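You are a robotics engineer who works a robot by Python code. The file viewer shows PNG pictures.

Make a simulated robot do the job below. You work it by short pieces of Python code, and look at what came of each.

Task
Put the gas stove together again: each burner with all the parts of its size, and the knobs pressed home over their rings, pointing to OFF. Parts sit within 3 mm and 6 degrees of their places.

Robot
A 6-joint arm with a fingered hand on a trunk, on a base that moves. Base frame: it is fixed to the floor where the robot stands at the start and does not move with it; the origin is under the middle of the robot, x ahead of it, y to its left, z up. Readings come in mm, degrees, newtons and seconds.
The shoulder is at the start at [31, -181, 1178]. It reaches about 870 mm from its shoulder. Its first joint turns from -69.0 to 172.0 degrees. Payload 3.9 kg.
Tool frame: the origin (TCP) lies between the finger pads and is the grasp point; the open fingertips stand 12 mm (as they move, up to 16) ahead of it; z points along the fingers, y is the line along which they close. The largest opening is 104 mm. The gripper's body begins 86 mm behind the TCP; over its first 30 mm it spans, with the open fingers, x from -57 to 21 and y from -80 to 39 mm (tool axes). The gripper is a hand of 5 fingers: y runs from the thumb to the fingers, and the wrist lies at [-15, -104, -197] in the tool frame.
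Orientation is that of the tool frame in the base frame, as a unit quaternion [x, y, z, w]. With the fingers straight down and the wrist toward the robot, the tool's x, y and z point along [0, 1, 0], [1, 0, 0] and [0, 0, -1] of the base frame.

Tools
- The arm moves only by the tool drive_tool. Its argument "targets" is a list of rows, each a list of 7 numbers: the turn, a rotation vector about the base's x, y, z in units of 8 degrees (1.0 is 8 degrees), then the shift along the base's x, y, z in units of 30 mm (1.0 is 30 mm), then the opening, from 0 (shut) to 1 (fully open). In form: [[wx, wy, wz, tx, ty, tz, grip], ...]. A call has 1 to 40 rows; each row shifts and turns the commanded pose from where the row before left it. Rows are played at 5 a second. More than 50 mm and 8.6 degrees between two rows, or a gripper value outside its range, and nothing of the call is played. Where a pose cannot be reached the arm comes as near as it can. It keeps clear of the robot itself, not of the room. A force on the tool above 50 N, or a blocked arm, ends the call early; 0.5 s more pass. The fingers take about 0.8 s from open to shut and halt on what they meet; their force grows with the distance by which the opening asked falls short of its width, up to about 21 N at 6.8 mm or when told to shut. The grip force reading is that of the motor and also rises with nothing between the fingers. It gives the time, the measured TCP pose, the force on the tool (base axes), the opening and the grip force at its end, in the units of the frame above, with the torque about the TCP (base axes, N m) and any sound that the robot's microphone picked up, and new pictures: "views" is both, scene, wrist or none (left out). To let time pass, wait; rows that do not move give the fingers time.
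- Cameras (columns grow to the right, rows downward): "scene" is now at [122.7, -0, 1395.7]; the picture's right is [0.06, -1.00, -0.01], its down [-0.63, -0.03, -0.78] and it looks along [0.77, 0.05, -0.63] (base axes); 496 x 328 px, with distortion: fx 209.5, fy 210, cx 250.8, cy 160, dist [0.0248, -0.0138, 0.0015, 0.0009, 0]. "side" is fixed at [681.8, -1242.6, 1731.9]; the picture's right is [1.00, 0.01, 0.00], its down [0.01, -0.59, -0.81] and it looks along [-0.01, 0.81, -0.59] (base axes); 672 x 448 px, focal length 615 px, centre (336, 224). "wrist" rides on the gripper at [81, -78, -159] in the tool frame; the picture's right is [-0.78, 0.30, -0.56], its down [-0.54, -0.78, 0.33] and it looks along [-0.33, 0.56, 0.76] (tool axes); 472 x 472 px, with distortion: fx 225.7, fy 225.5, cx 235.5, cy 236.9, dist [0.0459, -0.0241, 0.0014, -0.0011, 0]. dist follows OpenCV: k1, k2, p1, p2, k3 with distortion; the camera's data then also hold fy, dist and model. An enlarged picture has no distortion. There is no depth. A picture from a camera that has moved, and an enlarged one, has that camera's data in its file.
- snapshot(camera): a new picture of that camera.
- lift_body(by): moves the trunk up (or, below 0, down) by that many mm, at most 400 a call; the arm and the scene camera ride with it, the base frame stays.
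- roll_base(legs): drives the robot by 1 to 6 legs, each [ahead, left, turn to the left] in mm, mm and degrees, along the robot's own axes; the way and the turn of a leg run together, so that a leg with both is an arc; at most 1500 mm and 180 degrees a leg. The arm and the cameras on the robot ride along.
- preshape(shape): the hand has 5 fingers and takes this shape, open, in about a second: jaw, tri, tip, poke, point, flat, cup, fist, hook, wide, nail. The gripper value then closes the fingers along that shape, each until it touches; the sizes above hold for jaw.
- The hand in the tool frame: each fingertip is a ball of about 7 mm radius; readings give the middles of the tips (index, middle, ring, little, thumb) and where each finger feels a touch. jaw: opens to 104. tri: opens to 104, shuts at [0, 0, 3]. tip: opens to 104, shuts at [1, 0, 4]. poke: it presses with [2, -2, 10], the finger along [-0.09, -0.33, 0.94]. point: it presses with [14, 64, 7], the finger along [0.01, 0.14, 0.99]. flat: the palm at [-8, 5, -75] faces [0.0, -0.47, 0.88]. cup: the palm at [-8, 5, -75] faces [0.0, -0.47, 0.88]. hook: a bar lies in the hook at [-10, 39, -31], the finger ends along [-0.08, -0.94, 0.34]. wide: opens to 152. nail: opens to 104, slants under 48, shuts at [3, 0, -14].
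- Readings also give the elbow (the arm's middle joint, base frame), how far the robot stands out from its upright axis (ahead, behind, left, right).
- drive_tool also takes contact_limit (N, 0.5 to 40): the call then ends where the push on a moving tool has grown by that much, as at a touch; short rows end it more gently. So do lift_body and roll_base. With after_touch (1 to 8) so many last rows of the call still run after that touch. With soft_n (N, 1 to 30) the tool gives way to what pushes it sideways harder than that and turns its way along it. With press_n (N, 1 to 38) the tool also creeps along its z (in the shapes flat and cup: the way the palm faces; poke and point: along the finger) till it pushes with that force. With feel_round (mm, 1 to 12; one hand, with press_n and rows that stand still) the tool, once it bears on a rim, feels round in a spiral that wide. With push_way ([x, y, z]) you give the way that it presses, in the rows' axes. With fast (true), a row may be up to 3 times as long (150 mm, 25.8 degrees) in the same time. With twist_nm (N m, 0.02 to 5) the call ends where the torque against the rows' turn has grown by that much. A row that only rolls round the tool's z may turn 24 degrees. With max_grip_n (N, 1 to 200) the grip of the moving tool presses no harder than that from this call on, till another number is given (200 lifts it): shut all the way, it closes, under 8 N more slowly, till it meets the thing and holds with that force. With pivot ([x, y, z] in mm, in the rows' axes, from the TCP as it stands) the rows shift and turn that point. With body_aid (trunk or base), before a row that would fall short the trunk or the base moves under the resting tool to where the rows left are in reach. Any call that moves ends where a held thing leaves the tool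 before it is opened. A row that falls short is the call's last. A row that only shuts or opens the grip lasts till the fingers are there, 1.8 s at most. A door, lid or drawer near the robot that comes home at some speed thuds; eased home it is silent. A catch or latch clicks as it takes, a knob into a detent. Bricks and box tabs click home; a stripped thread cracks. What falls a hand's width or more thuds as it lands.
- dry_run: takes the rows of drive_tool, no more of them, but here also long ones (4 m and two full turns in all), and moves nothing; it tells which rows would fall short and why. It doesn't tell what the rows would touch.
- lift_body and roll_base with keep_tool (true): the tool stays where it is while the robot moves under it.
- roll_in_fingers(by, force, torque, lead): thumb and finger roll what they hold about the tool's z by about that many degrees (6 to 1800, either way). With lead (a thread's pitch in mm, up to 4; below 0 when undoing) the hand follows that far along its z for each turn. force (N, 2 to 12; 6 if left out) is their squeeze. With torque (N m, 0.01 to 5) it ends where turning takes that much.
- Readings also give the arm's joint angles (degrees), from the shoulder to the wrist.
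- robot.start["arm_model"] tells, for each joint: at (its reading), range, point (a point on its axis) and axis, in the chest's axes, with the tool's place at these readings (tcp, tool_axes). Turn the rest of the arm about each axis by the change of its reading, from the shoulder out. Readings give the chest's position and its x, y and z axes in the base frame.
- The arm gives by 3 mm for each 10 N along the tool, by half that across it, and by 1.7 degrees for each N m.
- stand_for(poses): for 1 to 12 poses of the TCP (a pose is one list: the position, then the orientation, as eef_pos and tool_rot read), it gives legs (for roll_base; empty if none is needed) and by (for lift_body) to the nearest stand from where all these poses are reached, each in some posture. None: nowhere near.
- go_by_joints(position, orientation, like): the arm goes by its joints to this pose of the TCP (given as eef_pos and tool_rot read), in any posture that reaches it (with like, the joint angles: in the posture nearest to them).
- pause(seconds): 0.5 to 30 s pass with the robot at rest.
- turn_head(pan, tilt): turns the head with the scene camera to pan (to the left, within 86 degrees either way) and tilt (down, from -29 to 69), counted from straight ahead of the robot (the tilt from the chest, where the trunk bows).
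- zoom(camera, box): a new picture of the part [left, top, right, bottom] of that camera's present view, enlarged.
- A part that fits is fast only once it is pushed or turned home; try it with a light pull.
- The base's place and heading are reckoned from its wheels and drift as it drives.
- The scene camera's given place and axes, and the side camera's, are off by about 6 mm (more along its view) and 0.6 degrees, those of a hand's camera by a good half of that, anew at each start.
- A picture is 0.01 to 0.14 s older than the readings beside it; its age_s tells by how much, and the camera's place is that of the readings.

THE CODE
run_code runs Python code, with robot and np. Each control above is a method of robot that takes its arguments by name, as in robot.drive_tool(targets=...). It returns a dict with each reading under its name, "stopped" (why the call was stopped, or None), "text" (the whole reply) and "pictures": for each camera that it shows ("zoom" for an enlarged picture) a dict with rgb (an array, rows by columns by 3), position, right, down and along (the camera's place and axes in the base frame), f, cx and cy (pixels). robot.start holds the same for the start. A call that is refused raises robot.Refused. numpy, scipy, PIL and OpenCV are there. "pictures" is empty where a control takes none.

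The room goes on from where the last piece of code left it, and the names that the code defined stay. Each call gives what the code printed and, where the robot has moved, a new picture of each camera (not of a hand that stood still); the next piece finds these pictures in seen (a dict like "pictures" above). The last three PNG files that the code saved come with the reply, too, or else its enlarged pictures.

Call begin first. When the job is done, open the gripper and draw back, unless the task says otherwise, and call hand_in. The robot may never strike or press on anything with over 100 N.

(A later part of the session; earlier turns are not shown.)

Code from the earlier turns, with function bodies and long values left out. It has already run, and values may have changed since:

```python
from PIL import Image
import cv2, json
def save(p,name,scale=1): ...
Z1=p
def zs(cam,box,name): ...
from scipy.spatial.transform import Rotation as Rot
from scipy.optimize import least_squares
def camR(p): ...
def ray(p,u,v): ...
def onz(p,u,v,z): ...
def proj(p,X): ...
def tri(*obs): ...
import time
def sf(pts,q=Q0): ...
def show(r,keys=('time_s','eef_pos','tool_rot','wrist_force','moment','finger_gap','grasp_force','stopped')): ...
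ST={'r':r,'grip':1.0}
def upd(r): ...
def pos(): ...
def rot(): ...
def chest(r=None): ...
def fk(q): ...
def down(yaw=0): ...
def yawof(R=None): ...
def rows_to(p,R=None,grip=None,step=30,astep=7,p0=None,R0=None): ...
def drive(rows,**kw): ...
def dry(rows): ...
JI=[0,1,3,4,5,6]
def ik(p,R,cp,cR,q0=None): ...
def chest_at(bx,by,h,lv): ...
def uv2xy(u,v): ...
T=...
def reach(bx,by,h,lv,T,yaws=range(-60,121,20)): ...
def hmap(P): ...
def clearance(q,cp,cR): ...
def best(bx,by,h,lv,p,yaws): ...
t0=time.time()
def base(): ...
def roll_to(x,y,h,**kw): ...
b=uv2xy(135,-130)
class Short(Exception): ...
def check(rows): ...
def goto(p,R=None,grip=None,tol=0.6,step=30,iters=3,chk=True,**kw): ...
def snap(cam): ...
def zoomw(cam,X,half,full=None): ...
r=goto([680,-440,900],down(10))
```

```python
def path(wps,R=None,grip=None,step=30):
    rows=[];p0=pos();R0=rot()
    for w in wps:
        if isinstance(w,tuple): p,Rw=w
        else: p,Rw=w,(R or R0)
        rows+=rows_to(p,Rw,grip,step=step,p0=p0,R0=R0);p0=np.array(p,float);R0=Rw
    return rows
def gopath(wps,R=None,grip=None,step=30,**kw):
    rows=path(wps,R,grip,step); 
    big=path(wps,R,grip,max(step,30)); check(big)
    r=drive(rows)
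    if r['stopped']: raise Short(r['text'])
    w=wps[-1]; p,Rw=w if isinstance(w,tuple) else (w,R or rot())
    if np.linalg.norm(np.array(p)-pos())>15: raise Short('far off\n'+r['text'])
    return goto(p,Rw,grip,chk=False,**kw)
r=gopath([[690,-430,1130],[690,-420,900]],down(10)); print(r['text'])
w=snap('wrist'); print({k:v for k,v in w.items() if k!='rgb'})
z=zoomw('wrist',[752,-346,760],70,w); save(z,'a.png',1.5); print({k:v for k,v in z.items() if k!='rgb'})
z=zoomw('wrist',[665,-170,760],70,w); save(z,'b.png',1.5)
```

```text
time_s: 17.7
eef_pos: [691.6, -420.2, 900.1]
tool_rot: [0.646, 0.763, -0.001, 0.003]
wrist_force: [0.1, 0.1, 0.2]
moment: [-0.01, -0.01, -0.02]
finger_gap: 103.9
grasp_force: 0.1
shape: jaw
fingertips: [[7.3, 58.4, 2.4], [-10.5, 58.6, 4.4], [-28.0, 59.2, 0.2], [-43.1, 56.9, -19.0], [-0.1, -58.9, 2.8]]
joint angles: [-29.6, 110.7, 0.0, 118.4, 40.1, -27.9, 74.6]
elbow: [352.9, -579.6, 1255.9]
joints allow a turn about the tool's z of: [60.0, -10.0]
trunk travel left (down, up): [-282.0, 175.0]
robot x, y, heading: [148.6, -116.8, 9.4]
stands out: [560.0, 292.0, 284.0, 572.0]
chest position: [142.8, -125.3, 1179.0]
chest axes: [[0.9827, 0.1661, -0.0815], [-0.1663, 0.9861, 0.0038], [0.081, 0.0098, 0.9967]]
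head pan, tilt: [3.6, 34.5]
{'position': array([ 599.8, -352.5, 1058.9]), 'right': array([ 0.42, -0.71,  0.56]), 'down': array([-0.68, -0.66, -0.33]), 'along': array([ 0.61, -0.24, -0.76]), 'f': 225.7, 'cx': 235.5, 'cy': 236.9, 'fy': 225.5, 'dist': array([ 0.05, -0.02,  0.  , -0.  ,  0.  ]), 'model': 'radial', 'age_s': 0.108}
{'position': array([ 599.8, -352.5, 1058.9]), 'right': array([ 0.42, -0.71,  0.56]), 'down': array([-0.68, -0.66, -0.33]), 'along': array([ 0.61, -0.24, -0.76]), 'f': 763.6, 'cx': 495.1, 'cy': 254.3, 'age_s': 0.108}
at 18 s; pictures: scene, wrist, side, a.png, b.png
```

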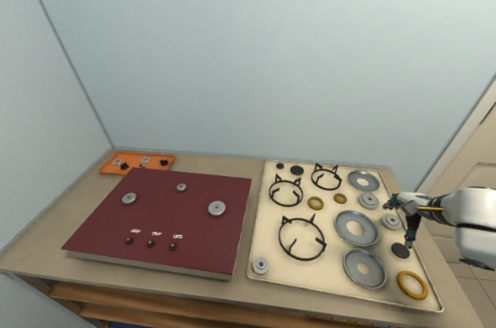

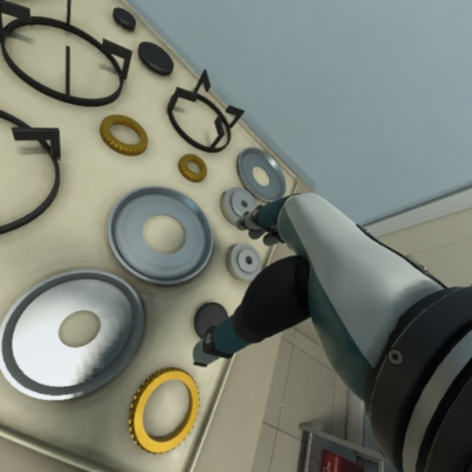

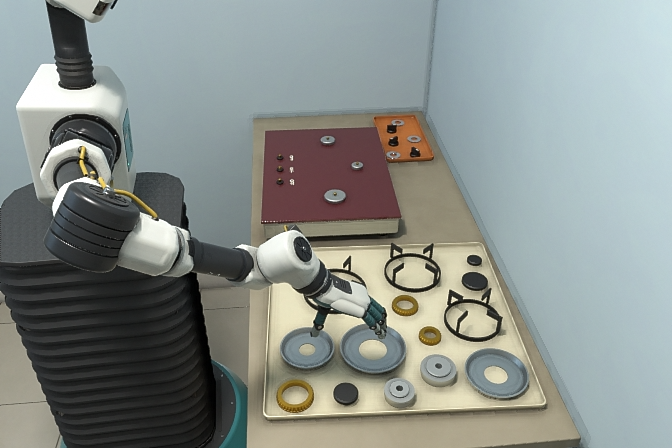

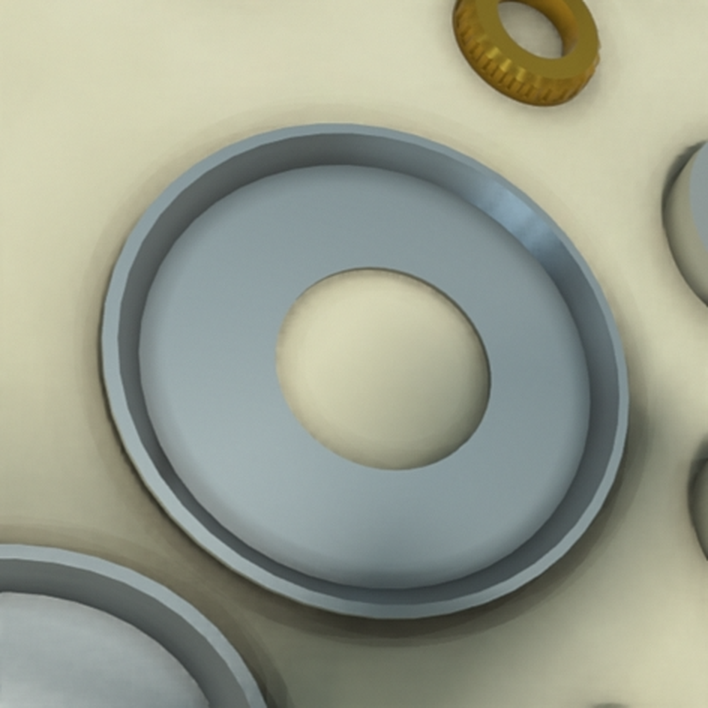

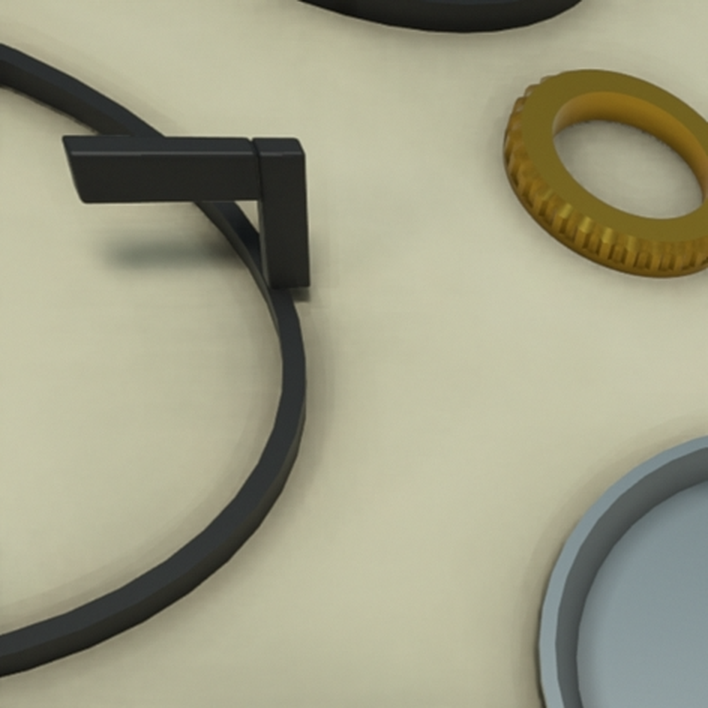

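```python
def tag(p):
    p=dict(p); p['tp']=pos().copy(); p['tR']=rot().as_matrix(); return p
def wzoom(X,rad,full=None,cam='wrist'):
    full=full or snap(cam); X=np.array(X,float)
    a=np.linspace(0,6.28,16); P=np.vstack([X+np.c_[rad*np.cos(a),rad*np.sin(a),0*a+dz] for dz in (-8,12)])
    uv=proj(full,P); H,W=full['rgb'].shape[:2]
    c=(uv.min(0)+uv.max(0))/2; hw=max((uv.max(0)-uv.min(0))[0]/2,(uv.max(0)-uv.min(0))[1]/2*W/H)*1.1; hw=min(max(hw,W/12),W/2-.5); hh=hw*H/W
    if not(0<c[0]<W and 0<c[1]<H) or (X-full['position'])@full['along']<20: return None
    u=np.clip(c[0],hw,W-hw); v=np.clip(c[1],hh,H-hh)
    return tag(robot.zoom(camera=cam,box=[float(u-hw),float(v-hh),float(u+hw),float(v+hh)])['pictures']['zoom'])
for n,uv,zz in [('crL',(90,368),768),('crM',(336,165),768),('crS',(392,233),768),('supL',(180,135),760),('supM',(353,93),760),('supS',(488,201),760)]:
    print(n,onz(Z1,*uv,zz))
PARTS={'panS':([615,-347,760],62),'panL':([752,-346,760],76),'panM':([999,-408,760],70),'headS':([549,-58,772],28),'headM':([800,-463,772],34),'headL':([881,-407,772],42),
'capM':([697,-464,765],30),'capL':([1001,-135,765],36),'capS':([1015,-57,765],25),'crL':(list(onz(Z1,90,368,765)),42),'crM':(list(onz(Z1,336,165,765)),36),'crS':(list(onz(Z1,392,233,765)),30),
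'supL':(list(onz(Z1,180,135,760)+[0,0,12]),85),'supM':(list(onz(Z1,353,93,760)+[0,0,12]),78),'supS':(list(onz(Z1,488,201,760)+[0,0,12]),72)}
VW={k:[] for k in PARTS}
def collect(names):
    f=snap('wrist')
    for n in names:
        z=wzoom(*PARTS[n],full=f)
        if z is not None: VW[n].append(z)
collect(['panS','panL','crL','headM','headL','crM','crS','panM','capL','capS','supM','supS'])
for p,y in [([740,-400,880],55),([800,-470,900],20),([660,-300,900],20)]:
    try:
        r=goto(p,down(y)); show(r); print(r['joint angles'])
        collect(list(PARTS))
    except Short as e: print(p,y,e)
print({k:len(v) for k,v in VW.items()})
def sheet(ims,name,cols=3,size=400):
    ims=[np.asarray(i['rgb'] if isinstance(i,dict) else i).astype(np.uint8) for i in ims]
    rows=(len(ims)+cols-1)//cols; S=Image.new('RGB',(cols*size,rows*size))
    for i,a in enumerate(ims):
        im=Image.fromarray(a); s=size/max(im.size); im=im.resize((int(im.width*s),int(im.height*s)),Image.LANCZOS); S.paste(im,((i%cols)*size,(i//cols)*size))
    S.save(name)
sheet(VW['panL']+VW['panS']+VW['headL'],'a.png',4,330)
sheet(VW['supL']+VW['supM']+VW['crL'],'b.png',4,330)
```

```text
crL [ 596.02 -472.86  768.  ]
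crM [ 828.97 -217.37  768.  ]
crS [ 874.82 -311.04  768.  ]
supL [ 670.63 -164.87  760.  ]
supM [857.92 -95.43 760.  ]
supS [ 976.4  -259.09  760.  ]
[740, -400, 880] 55 would fall short: row 5, 6, 7 (row 5: the arm can't take that pose from this posture; short by 8.0 mm and 6.0 degrees; another posture of the arm reaches the last pose; with body_aid the robot looks for a place from which the rows are in reach)
fingertips at the last pose, as now bent (base frame): [[768.0, -348.0, 877.0], [782.0, -357.0, 876.0], [796.0, -366.0, 880.0], [807.0, -377.0, 899.0], [706.0, -447.0, 878.0]]
[800, -470, 900] 20 would fall short: row 4 (row 4: the arm can't take that pose from this posture; short by 32.0 mm and 3.0 degrees; another posture of the arm reaches the last pose; with body_aid the robot looks for a place from which the rows are in reach)
fingertips at the last pose, as now bent (base frame): [[852.0, -444.0, 897.0], [859.0, -459.0, 896.0], [865.0, -475.0, 900.0], [868.0, -490.0, 919.0], [744.0, -490.0, 898.0]]
{'time_s': 21.0, 'eef_pos': [660.6, -298.9, 899.9], 'tool_rot': [0.574, 0.819, -0.003, -0.002], 'wrist_force': [0.5, -0.1, -0.2], 'moment': [0.02, 0.0, 0.01], 'finger_gap': 103.9, 'grasp_force': 0.1, 'stopped': None}
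[-37.7, 130.2, 0.0, 124.2, 12.3, -22.7, 111.4]
{'panS': 2, 'panL': 2, 'panM': 2, 'headS': 0, 'headM': 2, 'headL': 2, 'capM': 1, 'capL': 2, 'capS': 2, 'crL': 2, 'crM': 2, 'crS': 2, 'supL': 1, 'supM': 2, 'supS': 2}
at 21 s; pictures: scene, wrist, side, a.png, b.png
```

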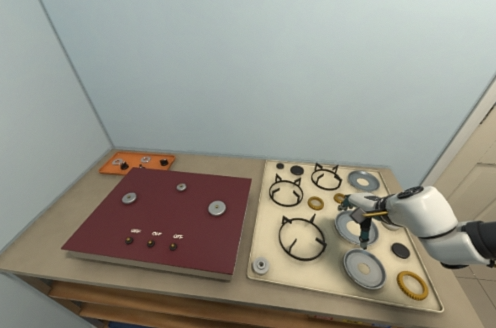

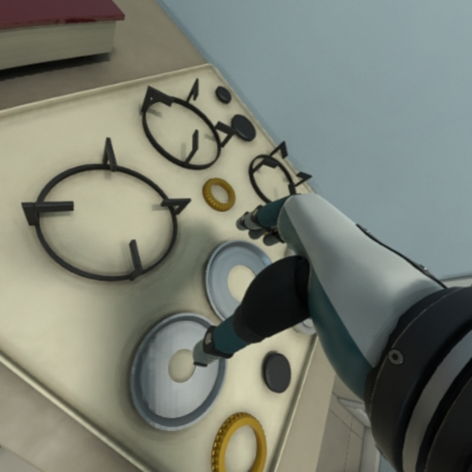

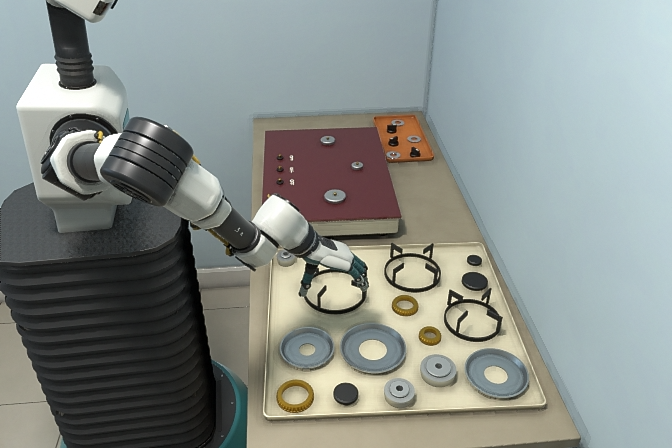

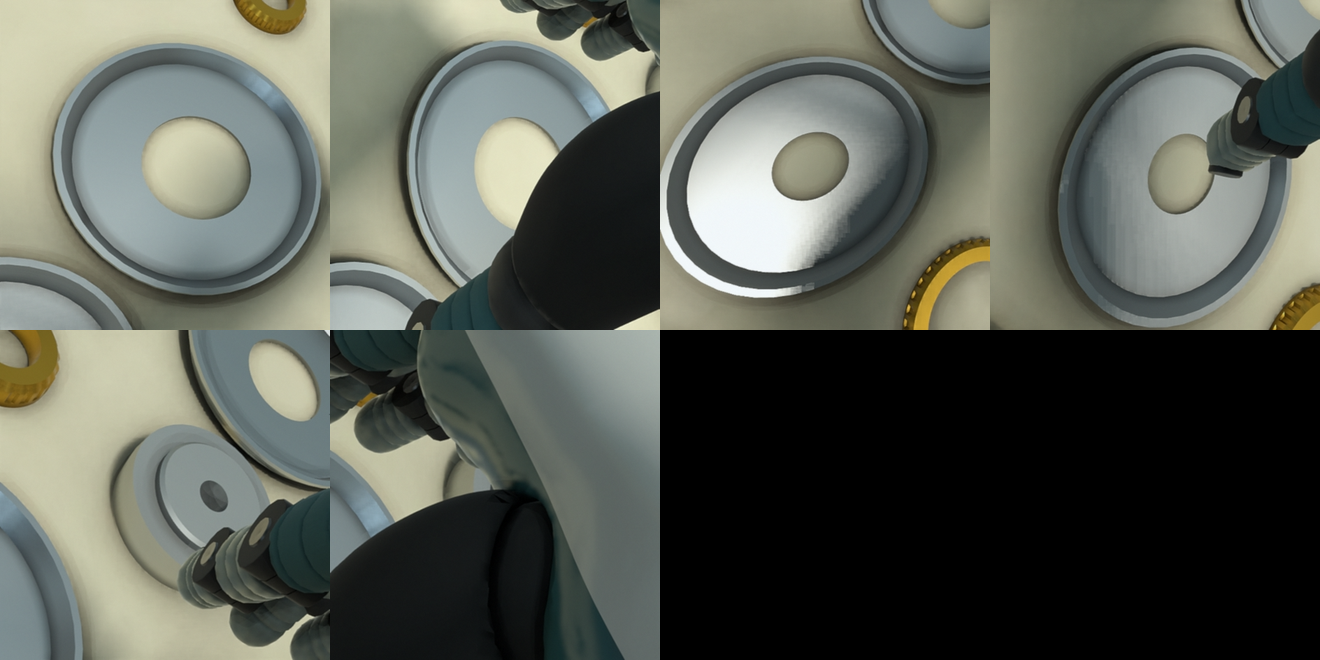

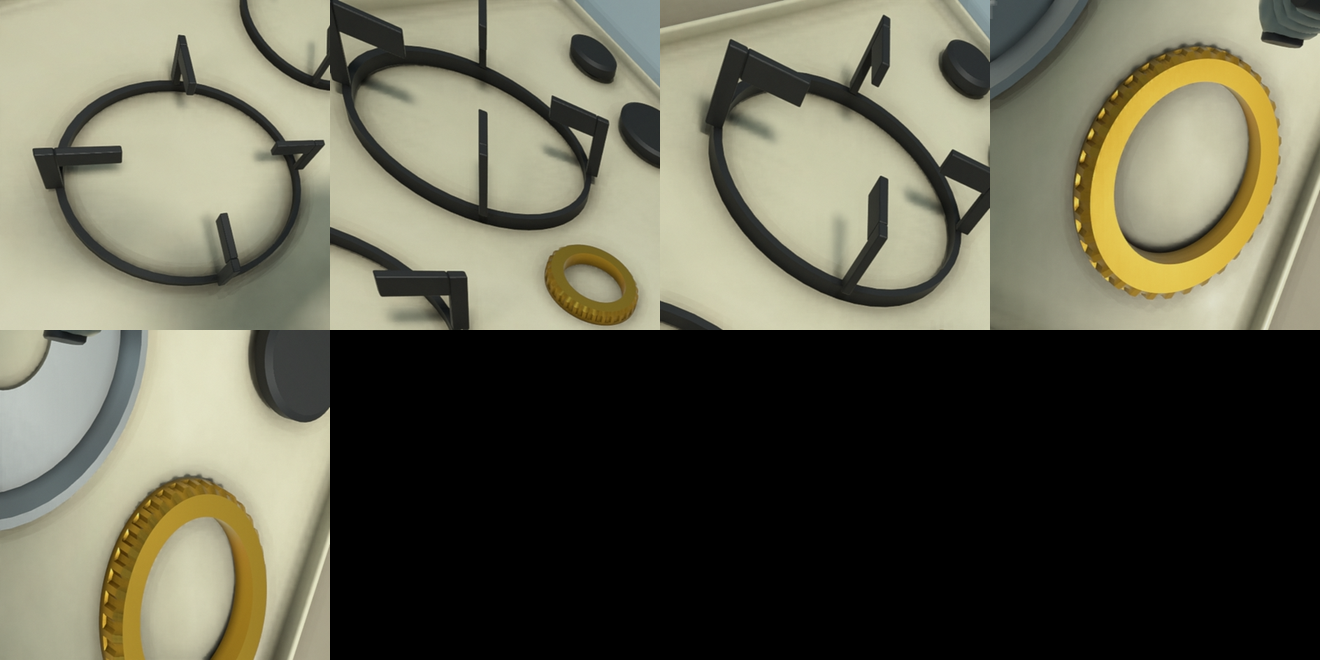

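```python
from scipy.ndimage import map_coordinates, gaussian_filter
def prep(p,s=1.0):
    if '_g' not in p:
        a=np.asarray(p['rgb'],float); p['_g']=np.stack([gaussian_filter(a[...,i],s) for i in range(3)],-1)
    return p['_g']
def circ(c,r,a,n=None):
    P=np.c_[r*np.cos(a),r*np.sin(a),0*a]
    if n is not None: P=P-np.outer(P[:,:2]@np.array(n),[0,0,1])
    return np.array(c,float)+P
def edges(p,c,r,w,arc=None,N=120,thr=3,near=0.5):
    g=prep(p); H,W=g.shape[:2]
    a=np.linspace(0,2*np.pi,N,endpoint=False)
    if arc is not None:   # arc: degrees about the direction to the camera
        d=np.array(p['position'])[:2]-np.array(c)[:2]; a0=np.arctan2(d[1],d[0]); a=a0+np.radians(np.linspace(arc[0],arc[1],int(N*(arc[1]-arc[0])/360)+2))
    uv=proj(p,circ(c,r,a)); t=proj(p,circ(c,r,a+1e-3))-uv; t/=np.linalg.norm(t,axis=1)[:,None]; nn=np.c_[t[:,1],-t[:,0]]
    s=np.arange(-w,w+.01,.25); out=[]
    for q,n in zip(uv,nn):
        P=q+s[:,None]*n
        if P.min()<1 or P[:,0].max()>W-2 or P[:,1].max()>H-2: continue
        v=np.stack([map_coordinates(g[...,i],[P[:,1],P[:,0]],order=1) for i in range(3)],-1)
        m=np.linalg.norm(v[4:]-v[:-4],axis=1); ss=s[2:-2]
        pk=np.r_[False,(m[1:-1]>=m[:-2])&(m[1:-1]>=m[2:]),False]&(m>thr)
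        if not pk.any(): continue
        sc=np.where(pk,np.sqrt(m)*(1-near*np.abs(ss)/w),0); out.append(q+ss[sc.argmax()]*n)
    return np.array(out).reshape(-1,2)
def backp(p,E,z):
    fx=p['f'];fy=p.get('fy',fx)
    if p.get('dist') is not None:
        K=np.array([[fx,0,p['cx']],[0,fy,p['cy']],[0,0,1.]]); xy=cv2.undistortPoints(E[:,None,:].astype(float),K,np.array(p['dist'],float))[:,0]
    else: xy=(E-[p['cx'],p['cy']])/[fx,fy]
    d=np.c_[xy,np.ones(len(xy))]@camR(p); o=np.array(p['position'],float)
    return o+d*((z-o[2])/d[:,2])[:,None]
def cres(p,E,c,r):
    B=backp(p,E,c[2]); a=np.arctan2(B[:,1]-c[1],B[:,0]-c[0])
    uv=proj(p,circ(c,r,a)); t=proj(p,circ(c,r,a+1e-3))-uv; t/=np.linalg.norm(t,axis=1)[:,None]
    return (E-uv)[:,0]*t[:,1]-(E-uv)[:,1]*t[:,0]
def fitc(pics,c,circles,free='xy',ws=(12,6,3,2),fr=(),fz=()):
    """circles: [r,dz,arc]; free in 'xyz'; fr/fz: indices of circles with free radius / height"""
    c=np.array(c,float); C=[list(k)+[None]*(3-len(k)) for k in circles]; idx=['xyz'.index(k) for k in free]
    def unpack(x):
        cc=c.copy(); cc[idx]=x[:len(idx)]; CC=[list(k) for k in C]; j=len(idx)
        for i in fr: CC[i][0]=x[j]; j+=1
        for i in fz: CC[i][1]=x[j]; j+=1
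        return cc,CC
    x=np.r_[c[idx],[C[i][0] for i in fr],[C[i][1] for i in fz]]
    for w in ws:
        cc,CC=unpack(x)
        Es=[(p,i,edges(p,cc+[0,0,k[1]],k[0],w,k[2])) for p in pics for i,k in enumerate(CC)]
        Es=[e for e in Es if len(e[2])]
        def f(x):
            cc,CC=unpack(x); return np.concatenate([cres(p,E,cc+[0,0,CC[i][1]],CC[i][0]) for p,i,E in Es])
        s=least_squares(f,x,loss='cauchy',f_scale=max(.5,w/5)); x=s.x
    cc,CC=unpack(x); return cc,CC,(round(float(np.median(abs(s.fun))),2),int((abs(s.fun)<1).sum()),len(s.fun))
def over(p,items,scale=2):
    a=cv2.resize(np.asarray(p['rgb']).astype(np.uint8),None,fx=scale,fy=scale,interpolation=cv2.INTER_CUBIC).copy()
    cols=[(255,0,0),(0,255,0),(0,200,255),(255,0,255),(255,255,0)]
    for j,(c,circles) in enumerate(items):
        for i,k in enumerate(circles):
            uv=(proj(p,circ(np.array(c)+[0,0,k[1]],k[0],np.linspace(0,2*np.pi,90)))+.5)*scale-.5
            for q in uv:
                if np.all(np.abs(q)<1e4): cv2.circle(a,(int(round(q[0])),int(round(q[1]))),1,cols[(i if len(items)==1 else j)%5],-1)
    return a
def c3(p,pts,z):
    B=backp(p,np.array(pts,float),z)[:,:2]; s=np.linalg.lstsq(np.c_[2*B,np.ones(len(B))],(B**2).sum(1),rcond=None)[0]
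    return np.r_[s[:2],z],np.sqrt(s[2]+s[0]**2+s[1]**2)
k=472/330
print(tri((VW['panL'][0],196*k,168*k),(VW['panL'][1],(521-330)*k,174*k)))
print(tri((VW['panS'][0],(810-660)*k,166*k),(VW['panS'][1],(1182-990)*k,174*k)))
p=VW['panL'][0]
print(c3(p,np.array([[142,165],[196,219],[251,170],[190,116]])*k,758), c3(p,np.array([[52,155],[200,295],[321,180],[175,44]])*k,768))
```

```text
(array([ 749.6, -355.6,  768.5]), [1.0, 1.0])
(array([ 611.6, -357. ,  770.1]), [0.9, 0.9])
(array([ 758.24, -356.13,  758.  ]), np.float64(30.60623832530564)) (array([ 756.75, -356.22,  768.  ]), np.float64(72.12446863336011))
at 21 s; pictures: none, as the robot has not moved
```

```python
def qnow(): return np.array(ST['r']['joint angles'],float)[JI]
SEEDS=[[60,80,90,90,-80,15],[20,40,90,60,-50,30],[0,30,90,-60,50,-150],[-30,120,110,40,-30,70],[20,130,90,120,-50,10],[20,50,90,-90,60,150],[0,130,100,-100,40,-120],[10,10,80,0,-60,90],[10,20,80,120,-60,-30]]
def sols(p,R,ch=None):
    cp,cR=ch or chest(); out=[]
    for s in SEEDS:
        e,q,el,m=ik(p,R,cp,cR,s)
        if e<1 and not any(np.abs(q-o[0]).max()<3 for o in out): out.append((q,el,m))
    return out
for p in [[700,-400,880],[752,-346,765]]:
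  for y in [-60,-30,0,30,60,90]:
    print(p,y)
    for q,el,m in sols(p,down(y)): print('    ',q.round(0),el.round(0),round(m))
```

```text
[700, -400, 880] -60
     [  30.    9.  100.  -27. -108.   54.] [ 387. -312.  895.] 7
[700, -400, 880] -30
     [  23.   18.  111.   -5. -100.   36.] [ 356. -370.  888.] 15
     [  23.   45.  108. -158.   96. -136.] [ 353. -505.  966.] 6
     [-42. 135. 119.  37. -44. 136.] [ 441. -488. 1315.] 12
[700, -400, 880] 0
     [ 17.  34. 116.  25. -89.  22.] [ 331. -459.  916.] 26
     [  18.   55.  101. -134.   75. -161.] [ 330. -547. 1001.] 11
     [-39. 121. 116.  24. -28. 106.] [ 395. -548. 1278.] 26
     [ -40.  142.  100. -124.   12.  -87.] [ 447. -459. 1341.] 5
[700, -400, 880] 30
     [ 17.  47. 112.  55. -79.  -3.] [ 328. -516.  962.] 32
     [-38. 119. 111.  48.  -6.  56.] [ 388. -556. 1273.] 28
     [  19.   56.   90. -111.   70.  159.] [ 332. -548. 1004.] 13
     [ -41.  140.   97. -159.   -9.  -77.] [ 445. -469. 1333.] 5
[700, -400, 880] 60
     [ 26.  46. 100.  74. -89. -37.] [ 362. -509.  975.] 26
     [ -47.  142.   82. -156.  -37. -102.] [ 466. -456. 1312.] 5
     [  29.   49.   75. -102.   85.  121.] [ 369. -518.  992.] 30
[700, -400, 880] 90
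     [  39.   39.   84.   76. -111.  -67.] [ 416. -466.  982.] 4
     [-57. 133.  74.  13.  57.  51.] [ 461. -494. 1259.] 9
     [  42.   42.   59. -109.  107.   89.] [ 421. -479. 1000.] 8
[752, -346, 765] -60
     [ 32.   0.  75. -34. -88.  67.] [ 387. -262.  895.] 23
[752, -346, 765] -30
     [ 25.   5.  87. -18. -78.  38.] [ 357. -295.  878.] 28
[752, -346, 765] 0
     [ 22.  13.  93.   7. -74.  10.] [ 348. -346.  878.] 36
[752, -346, 765] 30
     [ 24.  22.  90.  35. -75. -20.] [ 362. -391.  898.] 40
     [  26.   34.   73. -129.   65.  147.] [ 367. -453.  932.] 25
[752, -346, 765] 60
     [ 33.  25.  78.  53. -85. -52.] [ 402. -401.  928.] 30
     [  35.   32.   55. -118.   77.  108.] [ 408. -437.  952.] 38
[752, -346, 765] 90
     [  48.   22.   55.   54. -100.  -86.] [ 461. -376.  973.] 15
     [  51.   29.   31. -125.   92.   73.] [ 466. -410.  999.] 23
at 21 s; pictures: none, as the robot has not moved
```

```python
def joints_to(p,R,q):
    like=[float(v) for v in np.insert(np.array(q,float),2,0)]
    r=upd(robot.go_by_joints(position=[float(v) for v in p],orientation=[float(v) for v in R.as_quat()],like=like))
    if r['stopped']: print('STOPPED',r['stopped'])
    return r
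r=goto([690,-330,1000],down(10)); print(r['joint angles'])
S=sols([700,-420,1000],down(10))
for q,el,m in S: print(q.round(0),el.round(0),round(m))
r=joints_to([700,-420,1000],down(10),S[0][0]); print(r['text'])
```

```text
[-19.7, 133.1, 0.0, 127.3, 52.2, -26.6, 87.3]
[ 29.  52. 119.  51. -95.  22.] [ 364. -530. 1003.] 20
[-12. 113. 120.  70. -36.  52.] [ 327. -580. 1294.] 24
[ -15.  118.   97.  -72.   30. -168.] [ 341. -565. 1313.] 4
time_s: 27.9
eef_pos: [700.5, -420.3, 999.5]
tool_rot: [0.644, 0.765, 0.0, 0.0]
wrist_force: [-0.9, 0.5, 0.1]
moment: [0.01, -0.02, -0.01]
finger_gap: 103.9
grasp_force: 0.0
shape: jaw
fingertips: [[7.3, 58.4, 2.4], [-10.5, 58.6, 4.4], [-28.0, 59.2, 0.2], [-43.1, 56.9, -19.0], [-0.1, -58.9, 2.8]]
joint angles: [30.2, 50.8, 0.0, 119.4, 49.9, -97.3, 22.2]
elbow: [370.8, -524.8, 997.2]
trunk travel left (down, up): [-282.0, 175.0]
robot x, y, heading: [148.6, -116.8, 9.4]
stands out: [569.0, 292.0, 284.0, 520.0]
chest position: [144.6, -123.6, 1175.0]
chest axes: [[0.9824, 0.166, -0.0858], [-0.1663, 0.9861, 0.0035], [0.0852, 0.0108, 0.9963]]
head pan, tilt: [3.6, 34.5]
at 28 s; pictures: scene, wrist, side
```

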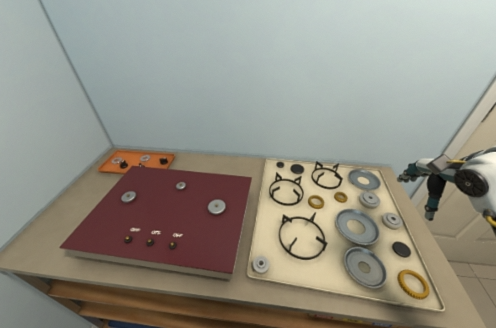

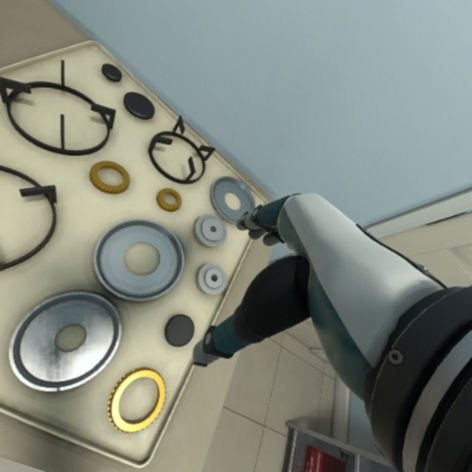

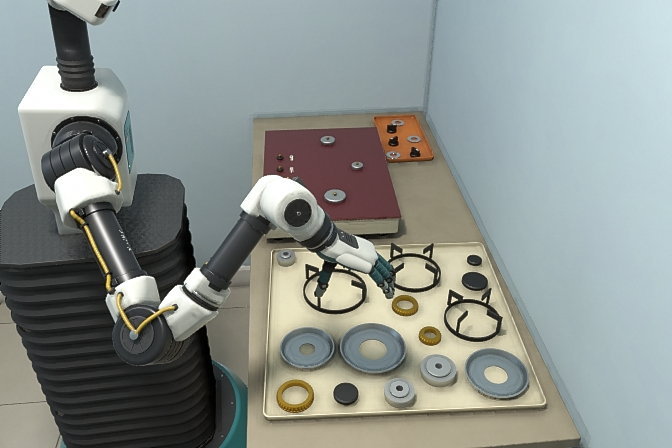

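```python
CAL=[]
for p,y in [([720,-420,950],10),([730,-420,850],10),([770,-400,850],60),([690,-400,850],55),([800,-440,880],30),([770,-380,860],-25),([660,-380,860],-20),([830,-380,900],0),([700,-430,900],35)]:
    try:
        r=goto(p,down(y),iters=1); print(pos(),r['joint angles'])
        f=snap('wrist'); d={'full':tag(f)}
        for n in ['panL','panS','crM','crS','capM','headM','headL','crL','supL','supM','supS','capL','capS','panM','headS']:
            z=wzoom(*PARTS[n],full=f)
            if z is not None: d[n]=z
        CAL.append(d)
    except Short as e: print(p,y,str(e)[:200])
sheet([d['panL'] for d in CAL if 'panL' in d],'a.png',5,270)
sheet([d['full'] for d in CAL],'b.png',5,270)
```

```text
[ 720.4 -419.5  948.7] [27.8, 43.5, 0.0, 113.8, 41.9, -93.6, 15.6]
[ 729.7 -421.4  850.6] [19.9, 36.7, 0.0, 106.3, 34.0, -81.0, 9.3]
[ 770.7 -402.1  850.8] [42.0, 33.1, 0.0, 77.5, 59.5, -94.2, -49.9]
[ 689.2 -400.1  850.3] [19.6, 47.5, 0.0, 104.1, 71.0, -82.6, -31.3]
[ 800.4 -439.8  879.7] [41.0, 34.6, 0.0, 81.7, 46.5, -85.2, -22.5]
[ 769.8 -379.7  860.5] [33.0, 12.4, 0.0, 95.1, -7.6, -91.4, 29.7]
[ 659.9 -378.2  858.5] [14.7, 18.3, 0.0, 121.8, 0.0, -99.4, 31.3]
[ 829.6 -379.8  899.9] [44.9, 18.0, 0.0, 83.6, 12.3, -86.9, 6.0]
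[ 699.6 -430.6  902.1] [17.5, 56.7, 0.0, 109.8, 66.8, -75.9, -7.5]
at 46 s; pictures: scene, wrist, side, a.png, b.png
```

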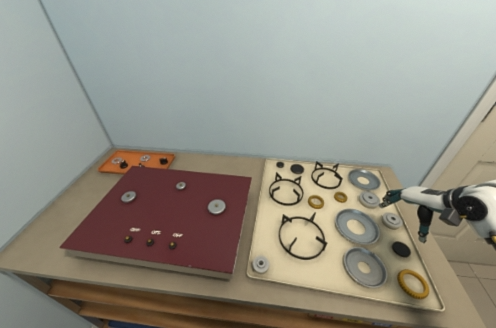

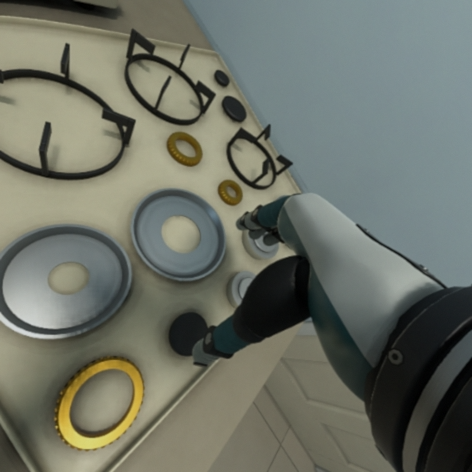

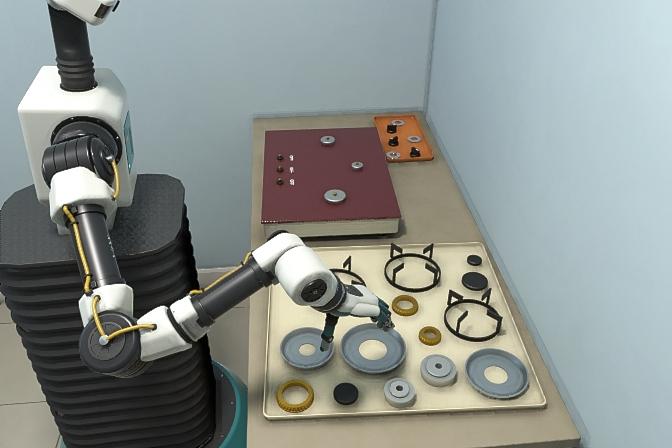

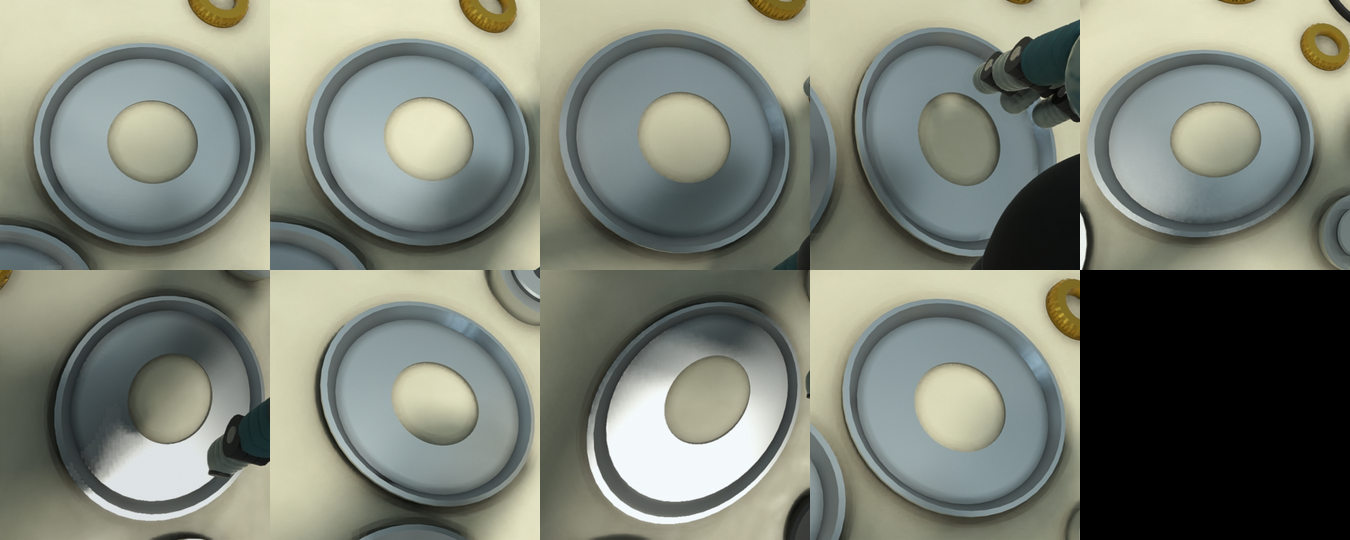

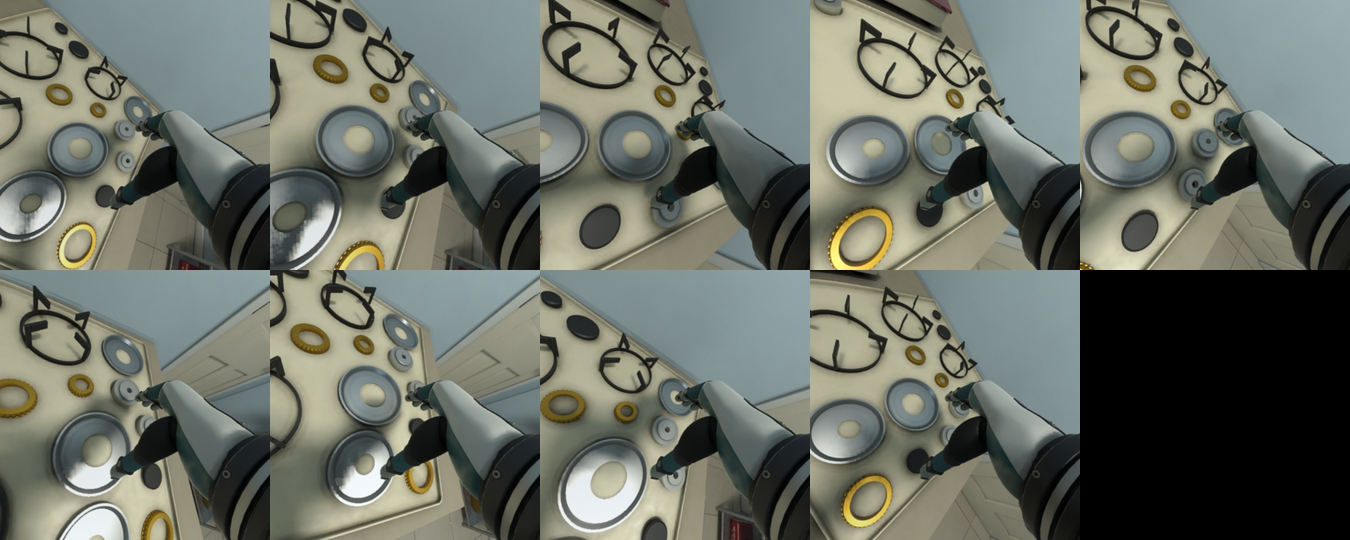

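```python
OBS=[];ims=[]
for n,c,r0 in [('panL',[752,-356,766],29.5),('panS',[613,-357,766],17.5)]:
    for p in [d[n] for d in CAL if n in d]+VW[n]:
        try:
            cc,CC,qq=fitc([p],c,[[r0,0]],ws=(25,12,6,3),fr=[0])
        except Exception as e: print('x',e); continue
        print(n,cc,round(CC[0][0],2),qq); 
        if qq[1]>90 and abs(CC[0][0]-r0)<2: OBS.append((n,p,edges(p,cc,CC[0][0],3))); ims.append(over(p,[(cc,CC)]))
sheet(ims,'a.png',6,230)
```

```text
panL [ 748.12 -354.75  766.  ] 29.52 (0.01, 120, 120)
panL [ 750.27 -354.89  766.  ] 29.88 (0.25, 120, 120)
panL [ 748.26 -352.2   766.  ] 29.83 (0.2, 112, 120)
panL [ 751.3  -352.31  766.  ] 29.81 (0.24, 120, 120)
panL [ 748.91 -352.9   766.  ] 29.76 (0.01, 120, 120)
panL [ 747.52 -359.02  766.  ] 29.79 (0.18, 107, 120)
panL [ 752.53 -356.66  766.  ] 29.72 (0.24, 120, 120)
panL [ 746.87 -357.73  766.  ] 29.59 (0.24, 120, 120)
panL [ 751.5  -351.41  766.  ] 29.73 (0.15, 115, 120)
panL [ 753.91 -355.68  766.  ] 29.87 (0.24, 120, 120)
panL [ 751.45 -356.75  766.  ] 29.55 (0.15, 78, 79)
panS [ 609.25 -356.81  766.  ] 17.13 (0.23, 120, 120)
panS [ 609.9  -357.01  766.  ] 17.31 (0.23, 117, 120)
panS [ 610.71 -354.42  766.  ] 17.45 (0.24, 120, 120)
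panS [ 612.35 -358.92  766.  ] 17.29 (0.19, 119, 120)
x need at least one array to concatenate
panS [ 611.39 -353.75  766.  ] 17.37 (0.19, 120, 120)
panS [ 613.48 -357.09  766.  ] 17.26 (0.24, 120, 120)
panS [ 612.04 -358.6   766.  ] 17.2 (0.15, 104, 106)
at 46 s; pictures: a.png
```

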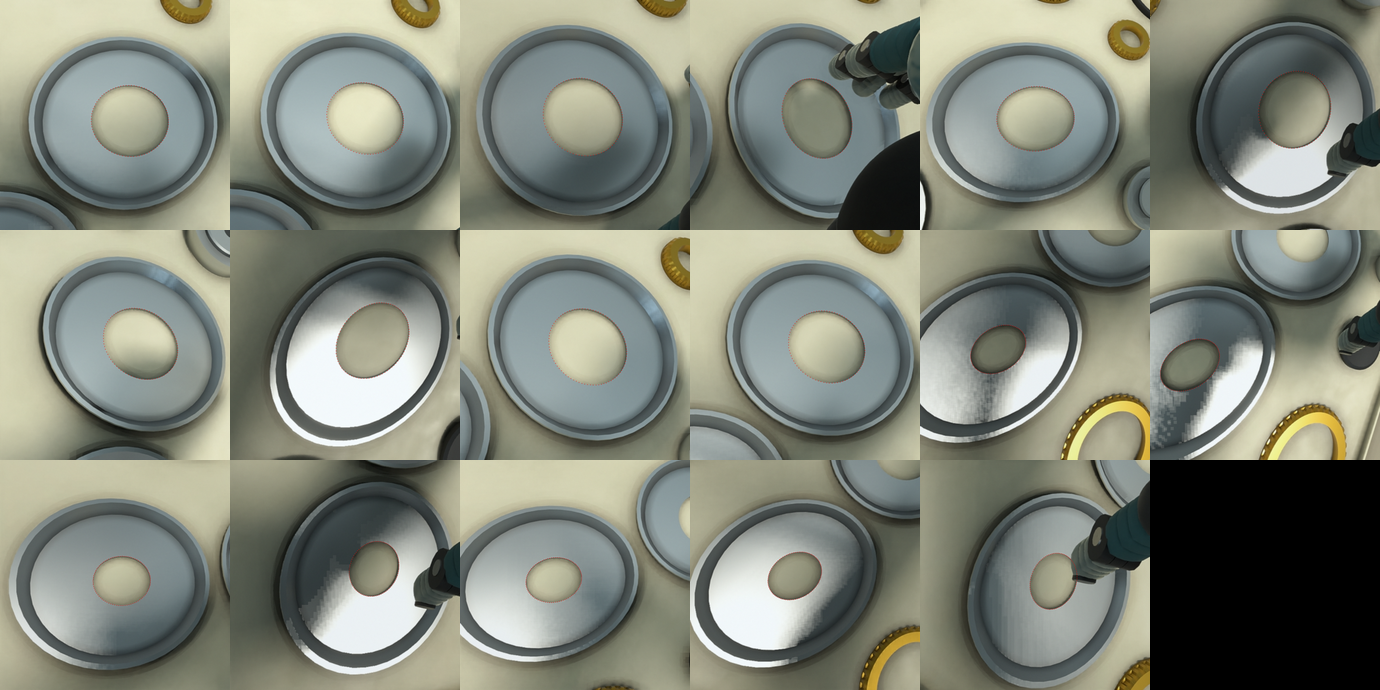

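```python
def corr(p,x):
    q={k:v for k,v in p.items()}; R=camR(p)
    q['position']=np.array(p['position'])+R.T@x[:3]
    R2=Rot.from_rotvec(np.radians(x[3:6])).as_matrix()@R
    q['right'],q['down'],q['along']=R2; return q
def f(x):
    out=[]
    for n,p,E in OBS:
        c,r0=(x[6:9],x[12]) if n=='panL' else (x[9:12],x[13])
        q=corr(p,x); mm=np.linalg.norm(q['position']-c)/q['f']
        out.append(cres(q,E[::3],c,r0)*mm/np.sqrt(len(E[::3])/2)/0.5)
    out.append(x[:3]/3); out.append(x[3:6]/.35); out.append([(x[8]-x[11])/.5])
    return np.concatenate(out)
s=least_squares(f,np.r_[np.zeros(6),750,-355,766,611,-357,766,29.7,17.3]); print(s.x, s.cost)
print(np.sqrt(np.diag(np.linalg.inv(s.jac.T@s.jac))))
HE=s.x[:6].copy()
for n,p,E in OBS:
    q=corr(p,HE); c=s.x[6:9] if n=='panL' else s.x[9:12]; cc,rr=c3(q,E,c[2]); print(n,cc-c,round(rr,2))
```

```text
[   0.88    0.42   -2.47    0.09   -0.3    -0.15  746.14 -356.31  777.57  610.5  -357.49  777.18   28.77   16.77] 76.48090027143115
[1.74 1.23 2.33 0.14 0.14 0.12 0.3  0.3  3.06 0.36 0.34 3.07 0.12 0.1 ]
panL [-1.61 -0.12  0.  ] 28.76
panL [-0.75  0.    0.  ] 28.78
panL [-0.48 -0.17  0.  ] 28.74
panL [-0.57 -0.23  0.  ] 28.8
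panL [0.93 0.12 0.  ] 28.77
panL [-0.74 -0.17  0.  ] 28.71
panL [0.09 1.3  0.  ] 28.71
panL [-0.11 -0.54  0.  ] 28.66
panL [0.72 1.29 0.  ] 28.88
panL [ 2.55 -1.03  0.  ] 28.99
panS [-1.19 -0.32  0.  ] 16.68
panS [-0.28 -0.24  0.  ] 16.68
panS [-0.55 -0.51  0.  ] 16.82
panS [0.45 0.88 0.  ] 16.71
panS [0.42 0.77 0.  ] 16.84
panS [ 2.   -0.59  0.  ] 16.73
panS [-0.86  0.75  0.  ] 16.7
at 46 s; pictures: none, as the robot has not moved
```

```python
def shape(s):
    r=upd(robot.preshape(shape=s)); ST['grip']=1.0; return r
def descend(dz,limit=3,step=4,**kw):
    n=int(np.ceil(abs(dz)/step)); rows=[[0,0,0,0,0,-dz/n/30,ST['grip']]]*n
    r=upd(robot.drive_tool(targets=rows,contact_limit=limit,**kw)); return r
r=shape('poke'); print(r['fingertips'])
r=goto([747,-357,815],down(10)); show(r)
r=descend(55,2,2.5); print(r['text'])
T1=snap('wrist'); z=wzoom([746,-356,777],45); save(z,'a.png',1.5)
```

```text
[[1.6, 6.8, 5.2], [-8.8, -3.4, -41.4], [-25.1, -7.9, -52.5], [-39.1, -8.7, -56.3], [10.8, 0.9, -38.2]]
{'time_s': 51.2, 'eef_pos': [746.3, -356.9, 815.8], 'tool_rot': [0.641, 0.768, 0.0, -0.003], 'wrist_force': [0.4, -1.0, 0.2], 'moment': [0.02, 0.05, 0.01], 'finger_gap': 0.2, 'grasp_force': 0.0, 'stopped': None}
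time_s: 54.7
eef_pos: [747.5, -357.1, 785.4]
tool_rot: [0.641, 0.768, 0.001, -0.003]
wrist_force: [-0.2, 0.1, 0.9]
moment: [0.02, 0.02, -0.01]
finger_gap: 0.2
grasp_force: 0.0
shape: poke
fingertips: [[2.1, 0.1, 3.2], [-9.1, -4.0, -47.6], [-24.8, -7.2, -54.7], [-37.0, -9.1, -62.2], [6.1, -3.1, -41.4]]
joint angles: [22.4, 19.3, 0.0, 97.5, 19.1, -77.7, 2.0]
elbow: [349.6, -379.8, 881.8]
joints allow a turn about the tool's z of: [150.0, -110.0]
trunk travel left (down, up): [-279.0, 178.0]
robot x, y, heading: [148.6, -116.8, 9.4]
stands out: [593.0, 292.0, 284.0, 397.0]
chest position: [144.2, -122.3, 1173.8]
chest axes: [[0.9824, 0.1659, -0.0859], [-0.1663, 0.9861, 0.0028], [0.0852, 0.0115, 0.9963]]
head pan, tilt: [3.6, 34.5]
stopped in row 15: the force on the tool changed by as much as was asked; the commanded pose now lies on the row's line, as far along as the tool got
at 55 s; pictures: scene, wrist, side, a.png
```

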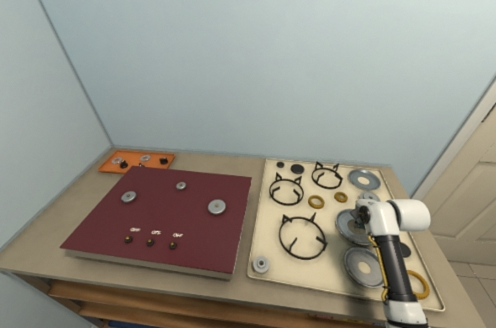

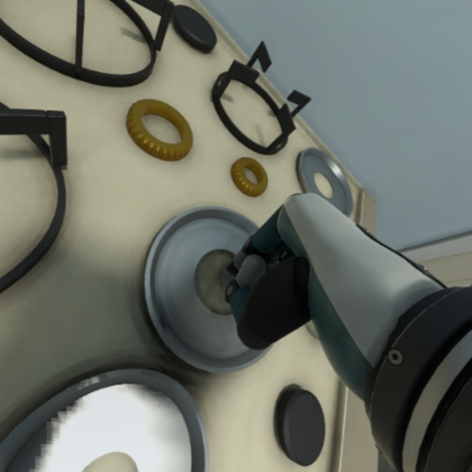

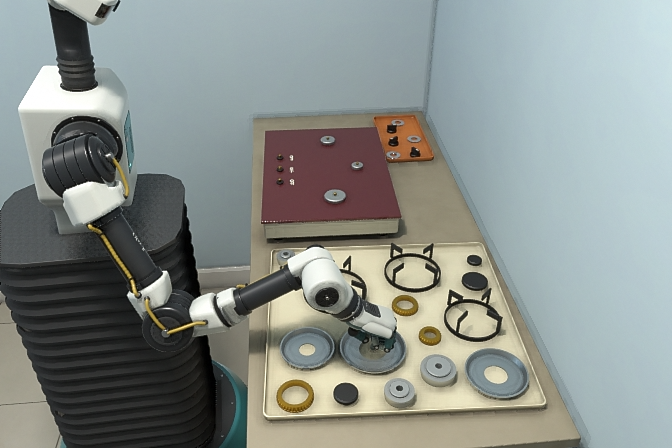

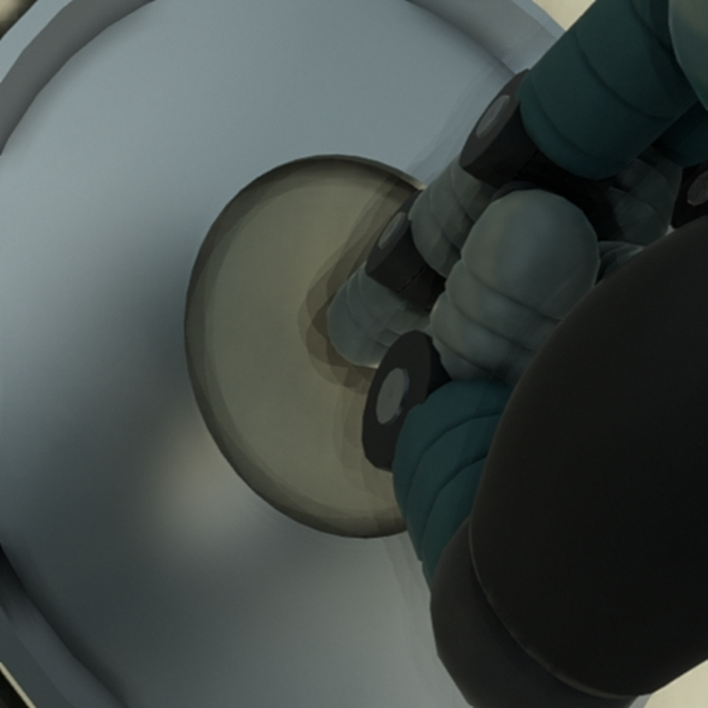

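```python
r=goto([747,-357,880],down(10)); r=shape('tri'); print(r['fingertips'])
TZ=775.3
def cw(p): 
    if p.get('_c'): return p
    q=corr(p,HE); q['_c']=True; return q
for d in CAL:
    for k in d: d[k]=cw(d[k])
for k in VW: VW[k]=[cw(p) for p in VW[k]]
_wz=wzoom
def wzoom(X,rad,full=None,cam='wrist'):
    z=_wz(X,rad,full,cam)
    return cw(z) if (z is not None and cam=='wrist') else z
def fitm(pics,c,circles,ws=(10,5,3,2),fr=(),fz=(),cs=None):
    """each picture has its own x,y; radii and heights are shared"""
    C=[list(k)+[None]*(3-len(k)) for k in circles]; n=len(pics)
    def unpack(x):
        CC=[list(k) for k in C]; j=2*n
        for i in fr: CC[i][0]=x[j]; j+=1
        for i in fz: CC[i][1]=x[j]; j+=1
        return [np.r_[x[2*i:2*i+2],c[2]] for i in range(n)],CC
    x=np.r_[np.tile(c[:2],n) if cs is None else np.ravel([k[:2] for k in cs]),[C[i][0] for i in fr],[C[i][1] for i in fz]].astype(float)
    for w in ws:
        cs_,CC=unpack(x)
        Es=[(j,i,edges(p,cs_[j]+[0,0,k[1]],k[0],w,k[2],N=72)) for j,p in enumerate(pics) for i,k in enumerate(CC)]; Es=[e for e in Es if len(e[2])]
        def f(x):
            cs_,CC=unpack(x); return np.concatenate([cres(pics[j],E,cs_[j]+[0,0,CC[i][1]],CC[i][0]) for j,i,E in Es])
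        s=least_squares(f,x,loss='cauchy',f_scale=max(.5,w/5),max_nfev=25); x=s.x
    cs_,CC=unpack(x); return cs_,[[round(k[0],2),round(k[1],2),k[2]] for k in CC],(round(float(np.median(abs(s.fun))),2),int((abs(s.fun)<1).sum()),len(s.fun))
pics=[CAL[i]['panL'] for i in (1,2,4,6,8)]
cs=[fitc([p],[746,-356,TZ],[[28.8,1.7]],ws=(15,6,3))[0] for p in pics]
cs,CC,qq=fitm(pics,[746,-356,TZ],[[28.8,1.7],[70,11],[66.5,11,(60,300)],[60,1.7,(90,270)]],fr=[0,1,2,3],fz=[1,2],cs=cs); print(cs,CC,qq)
sheet([over(p,[(c,CC)]) for p,c in zip(pics,cs)][:4],'a.png',2,700)
```

```text
[[6.7, 52.7, 5.4], [-9.2, 51.1, 4.8], [-24.8, -7.2, -54.7], [-35.9, -8.5, -61.9], [-0.1, -55.1, 3.1]]
[array([ 745.65, -356.36,  775.3 ]), array([ 745.99, -356.41,  775.3 ]), array([ 747.21, -356.16,  775.3 ]), array([ 746.5 , -355.26,  775.3 ]), array([ 747.4 , -354.89,  775.3 ])] [[np.float64(28.85), 1.7, None], [np.float64(68.11), np.float64(9.66), None], [np.float64(67.94), np.float64(9.98), (60, 300)], [np.float64(59.47), 1.7, (90, 270)]] (0.26, 1077, 1115)
at 59 s; pictures: scene, wrist, side, a.png
```

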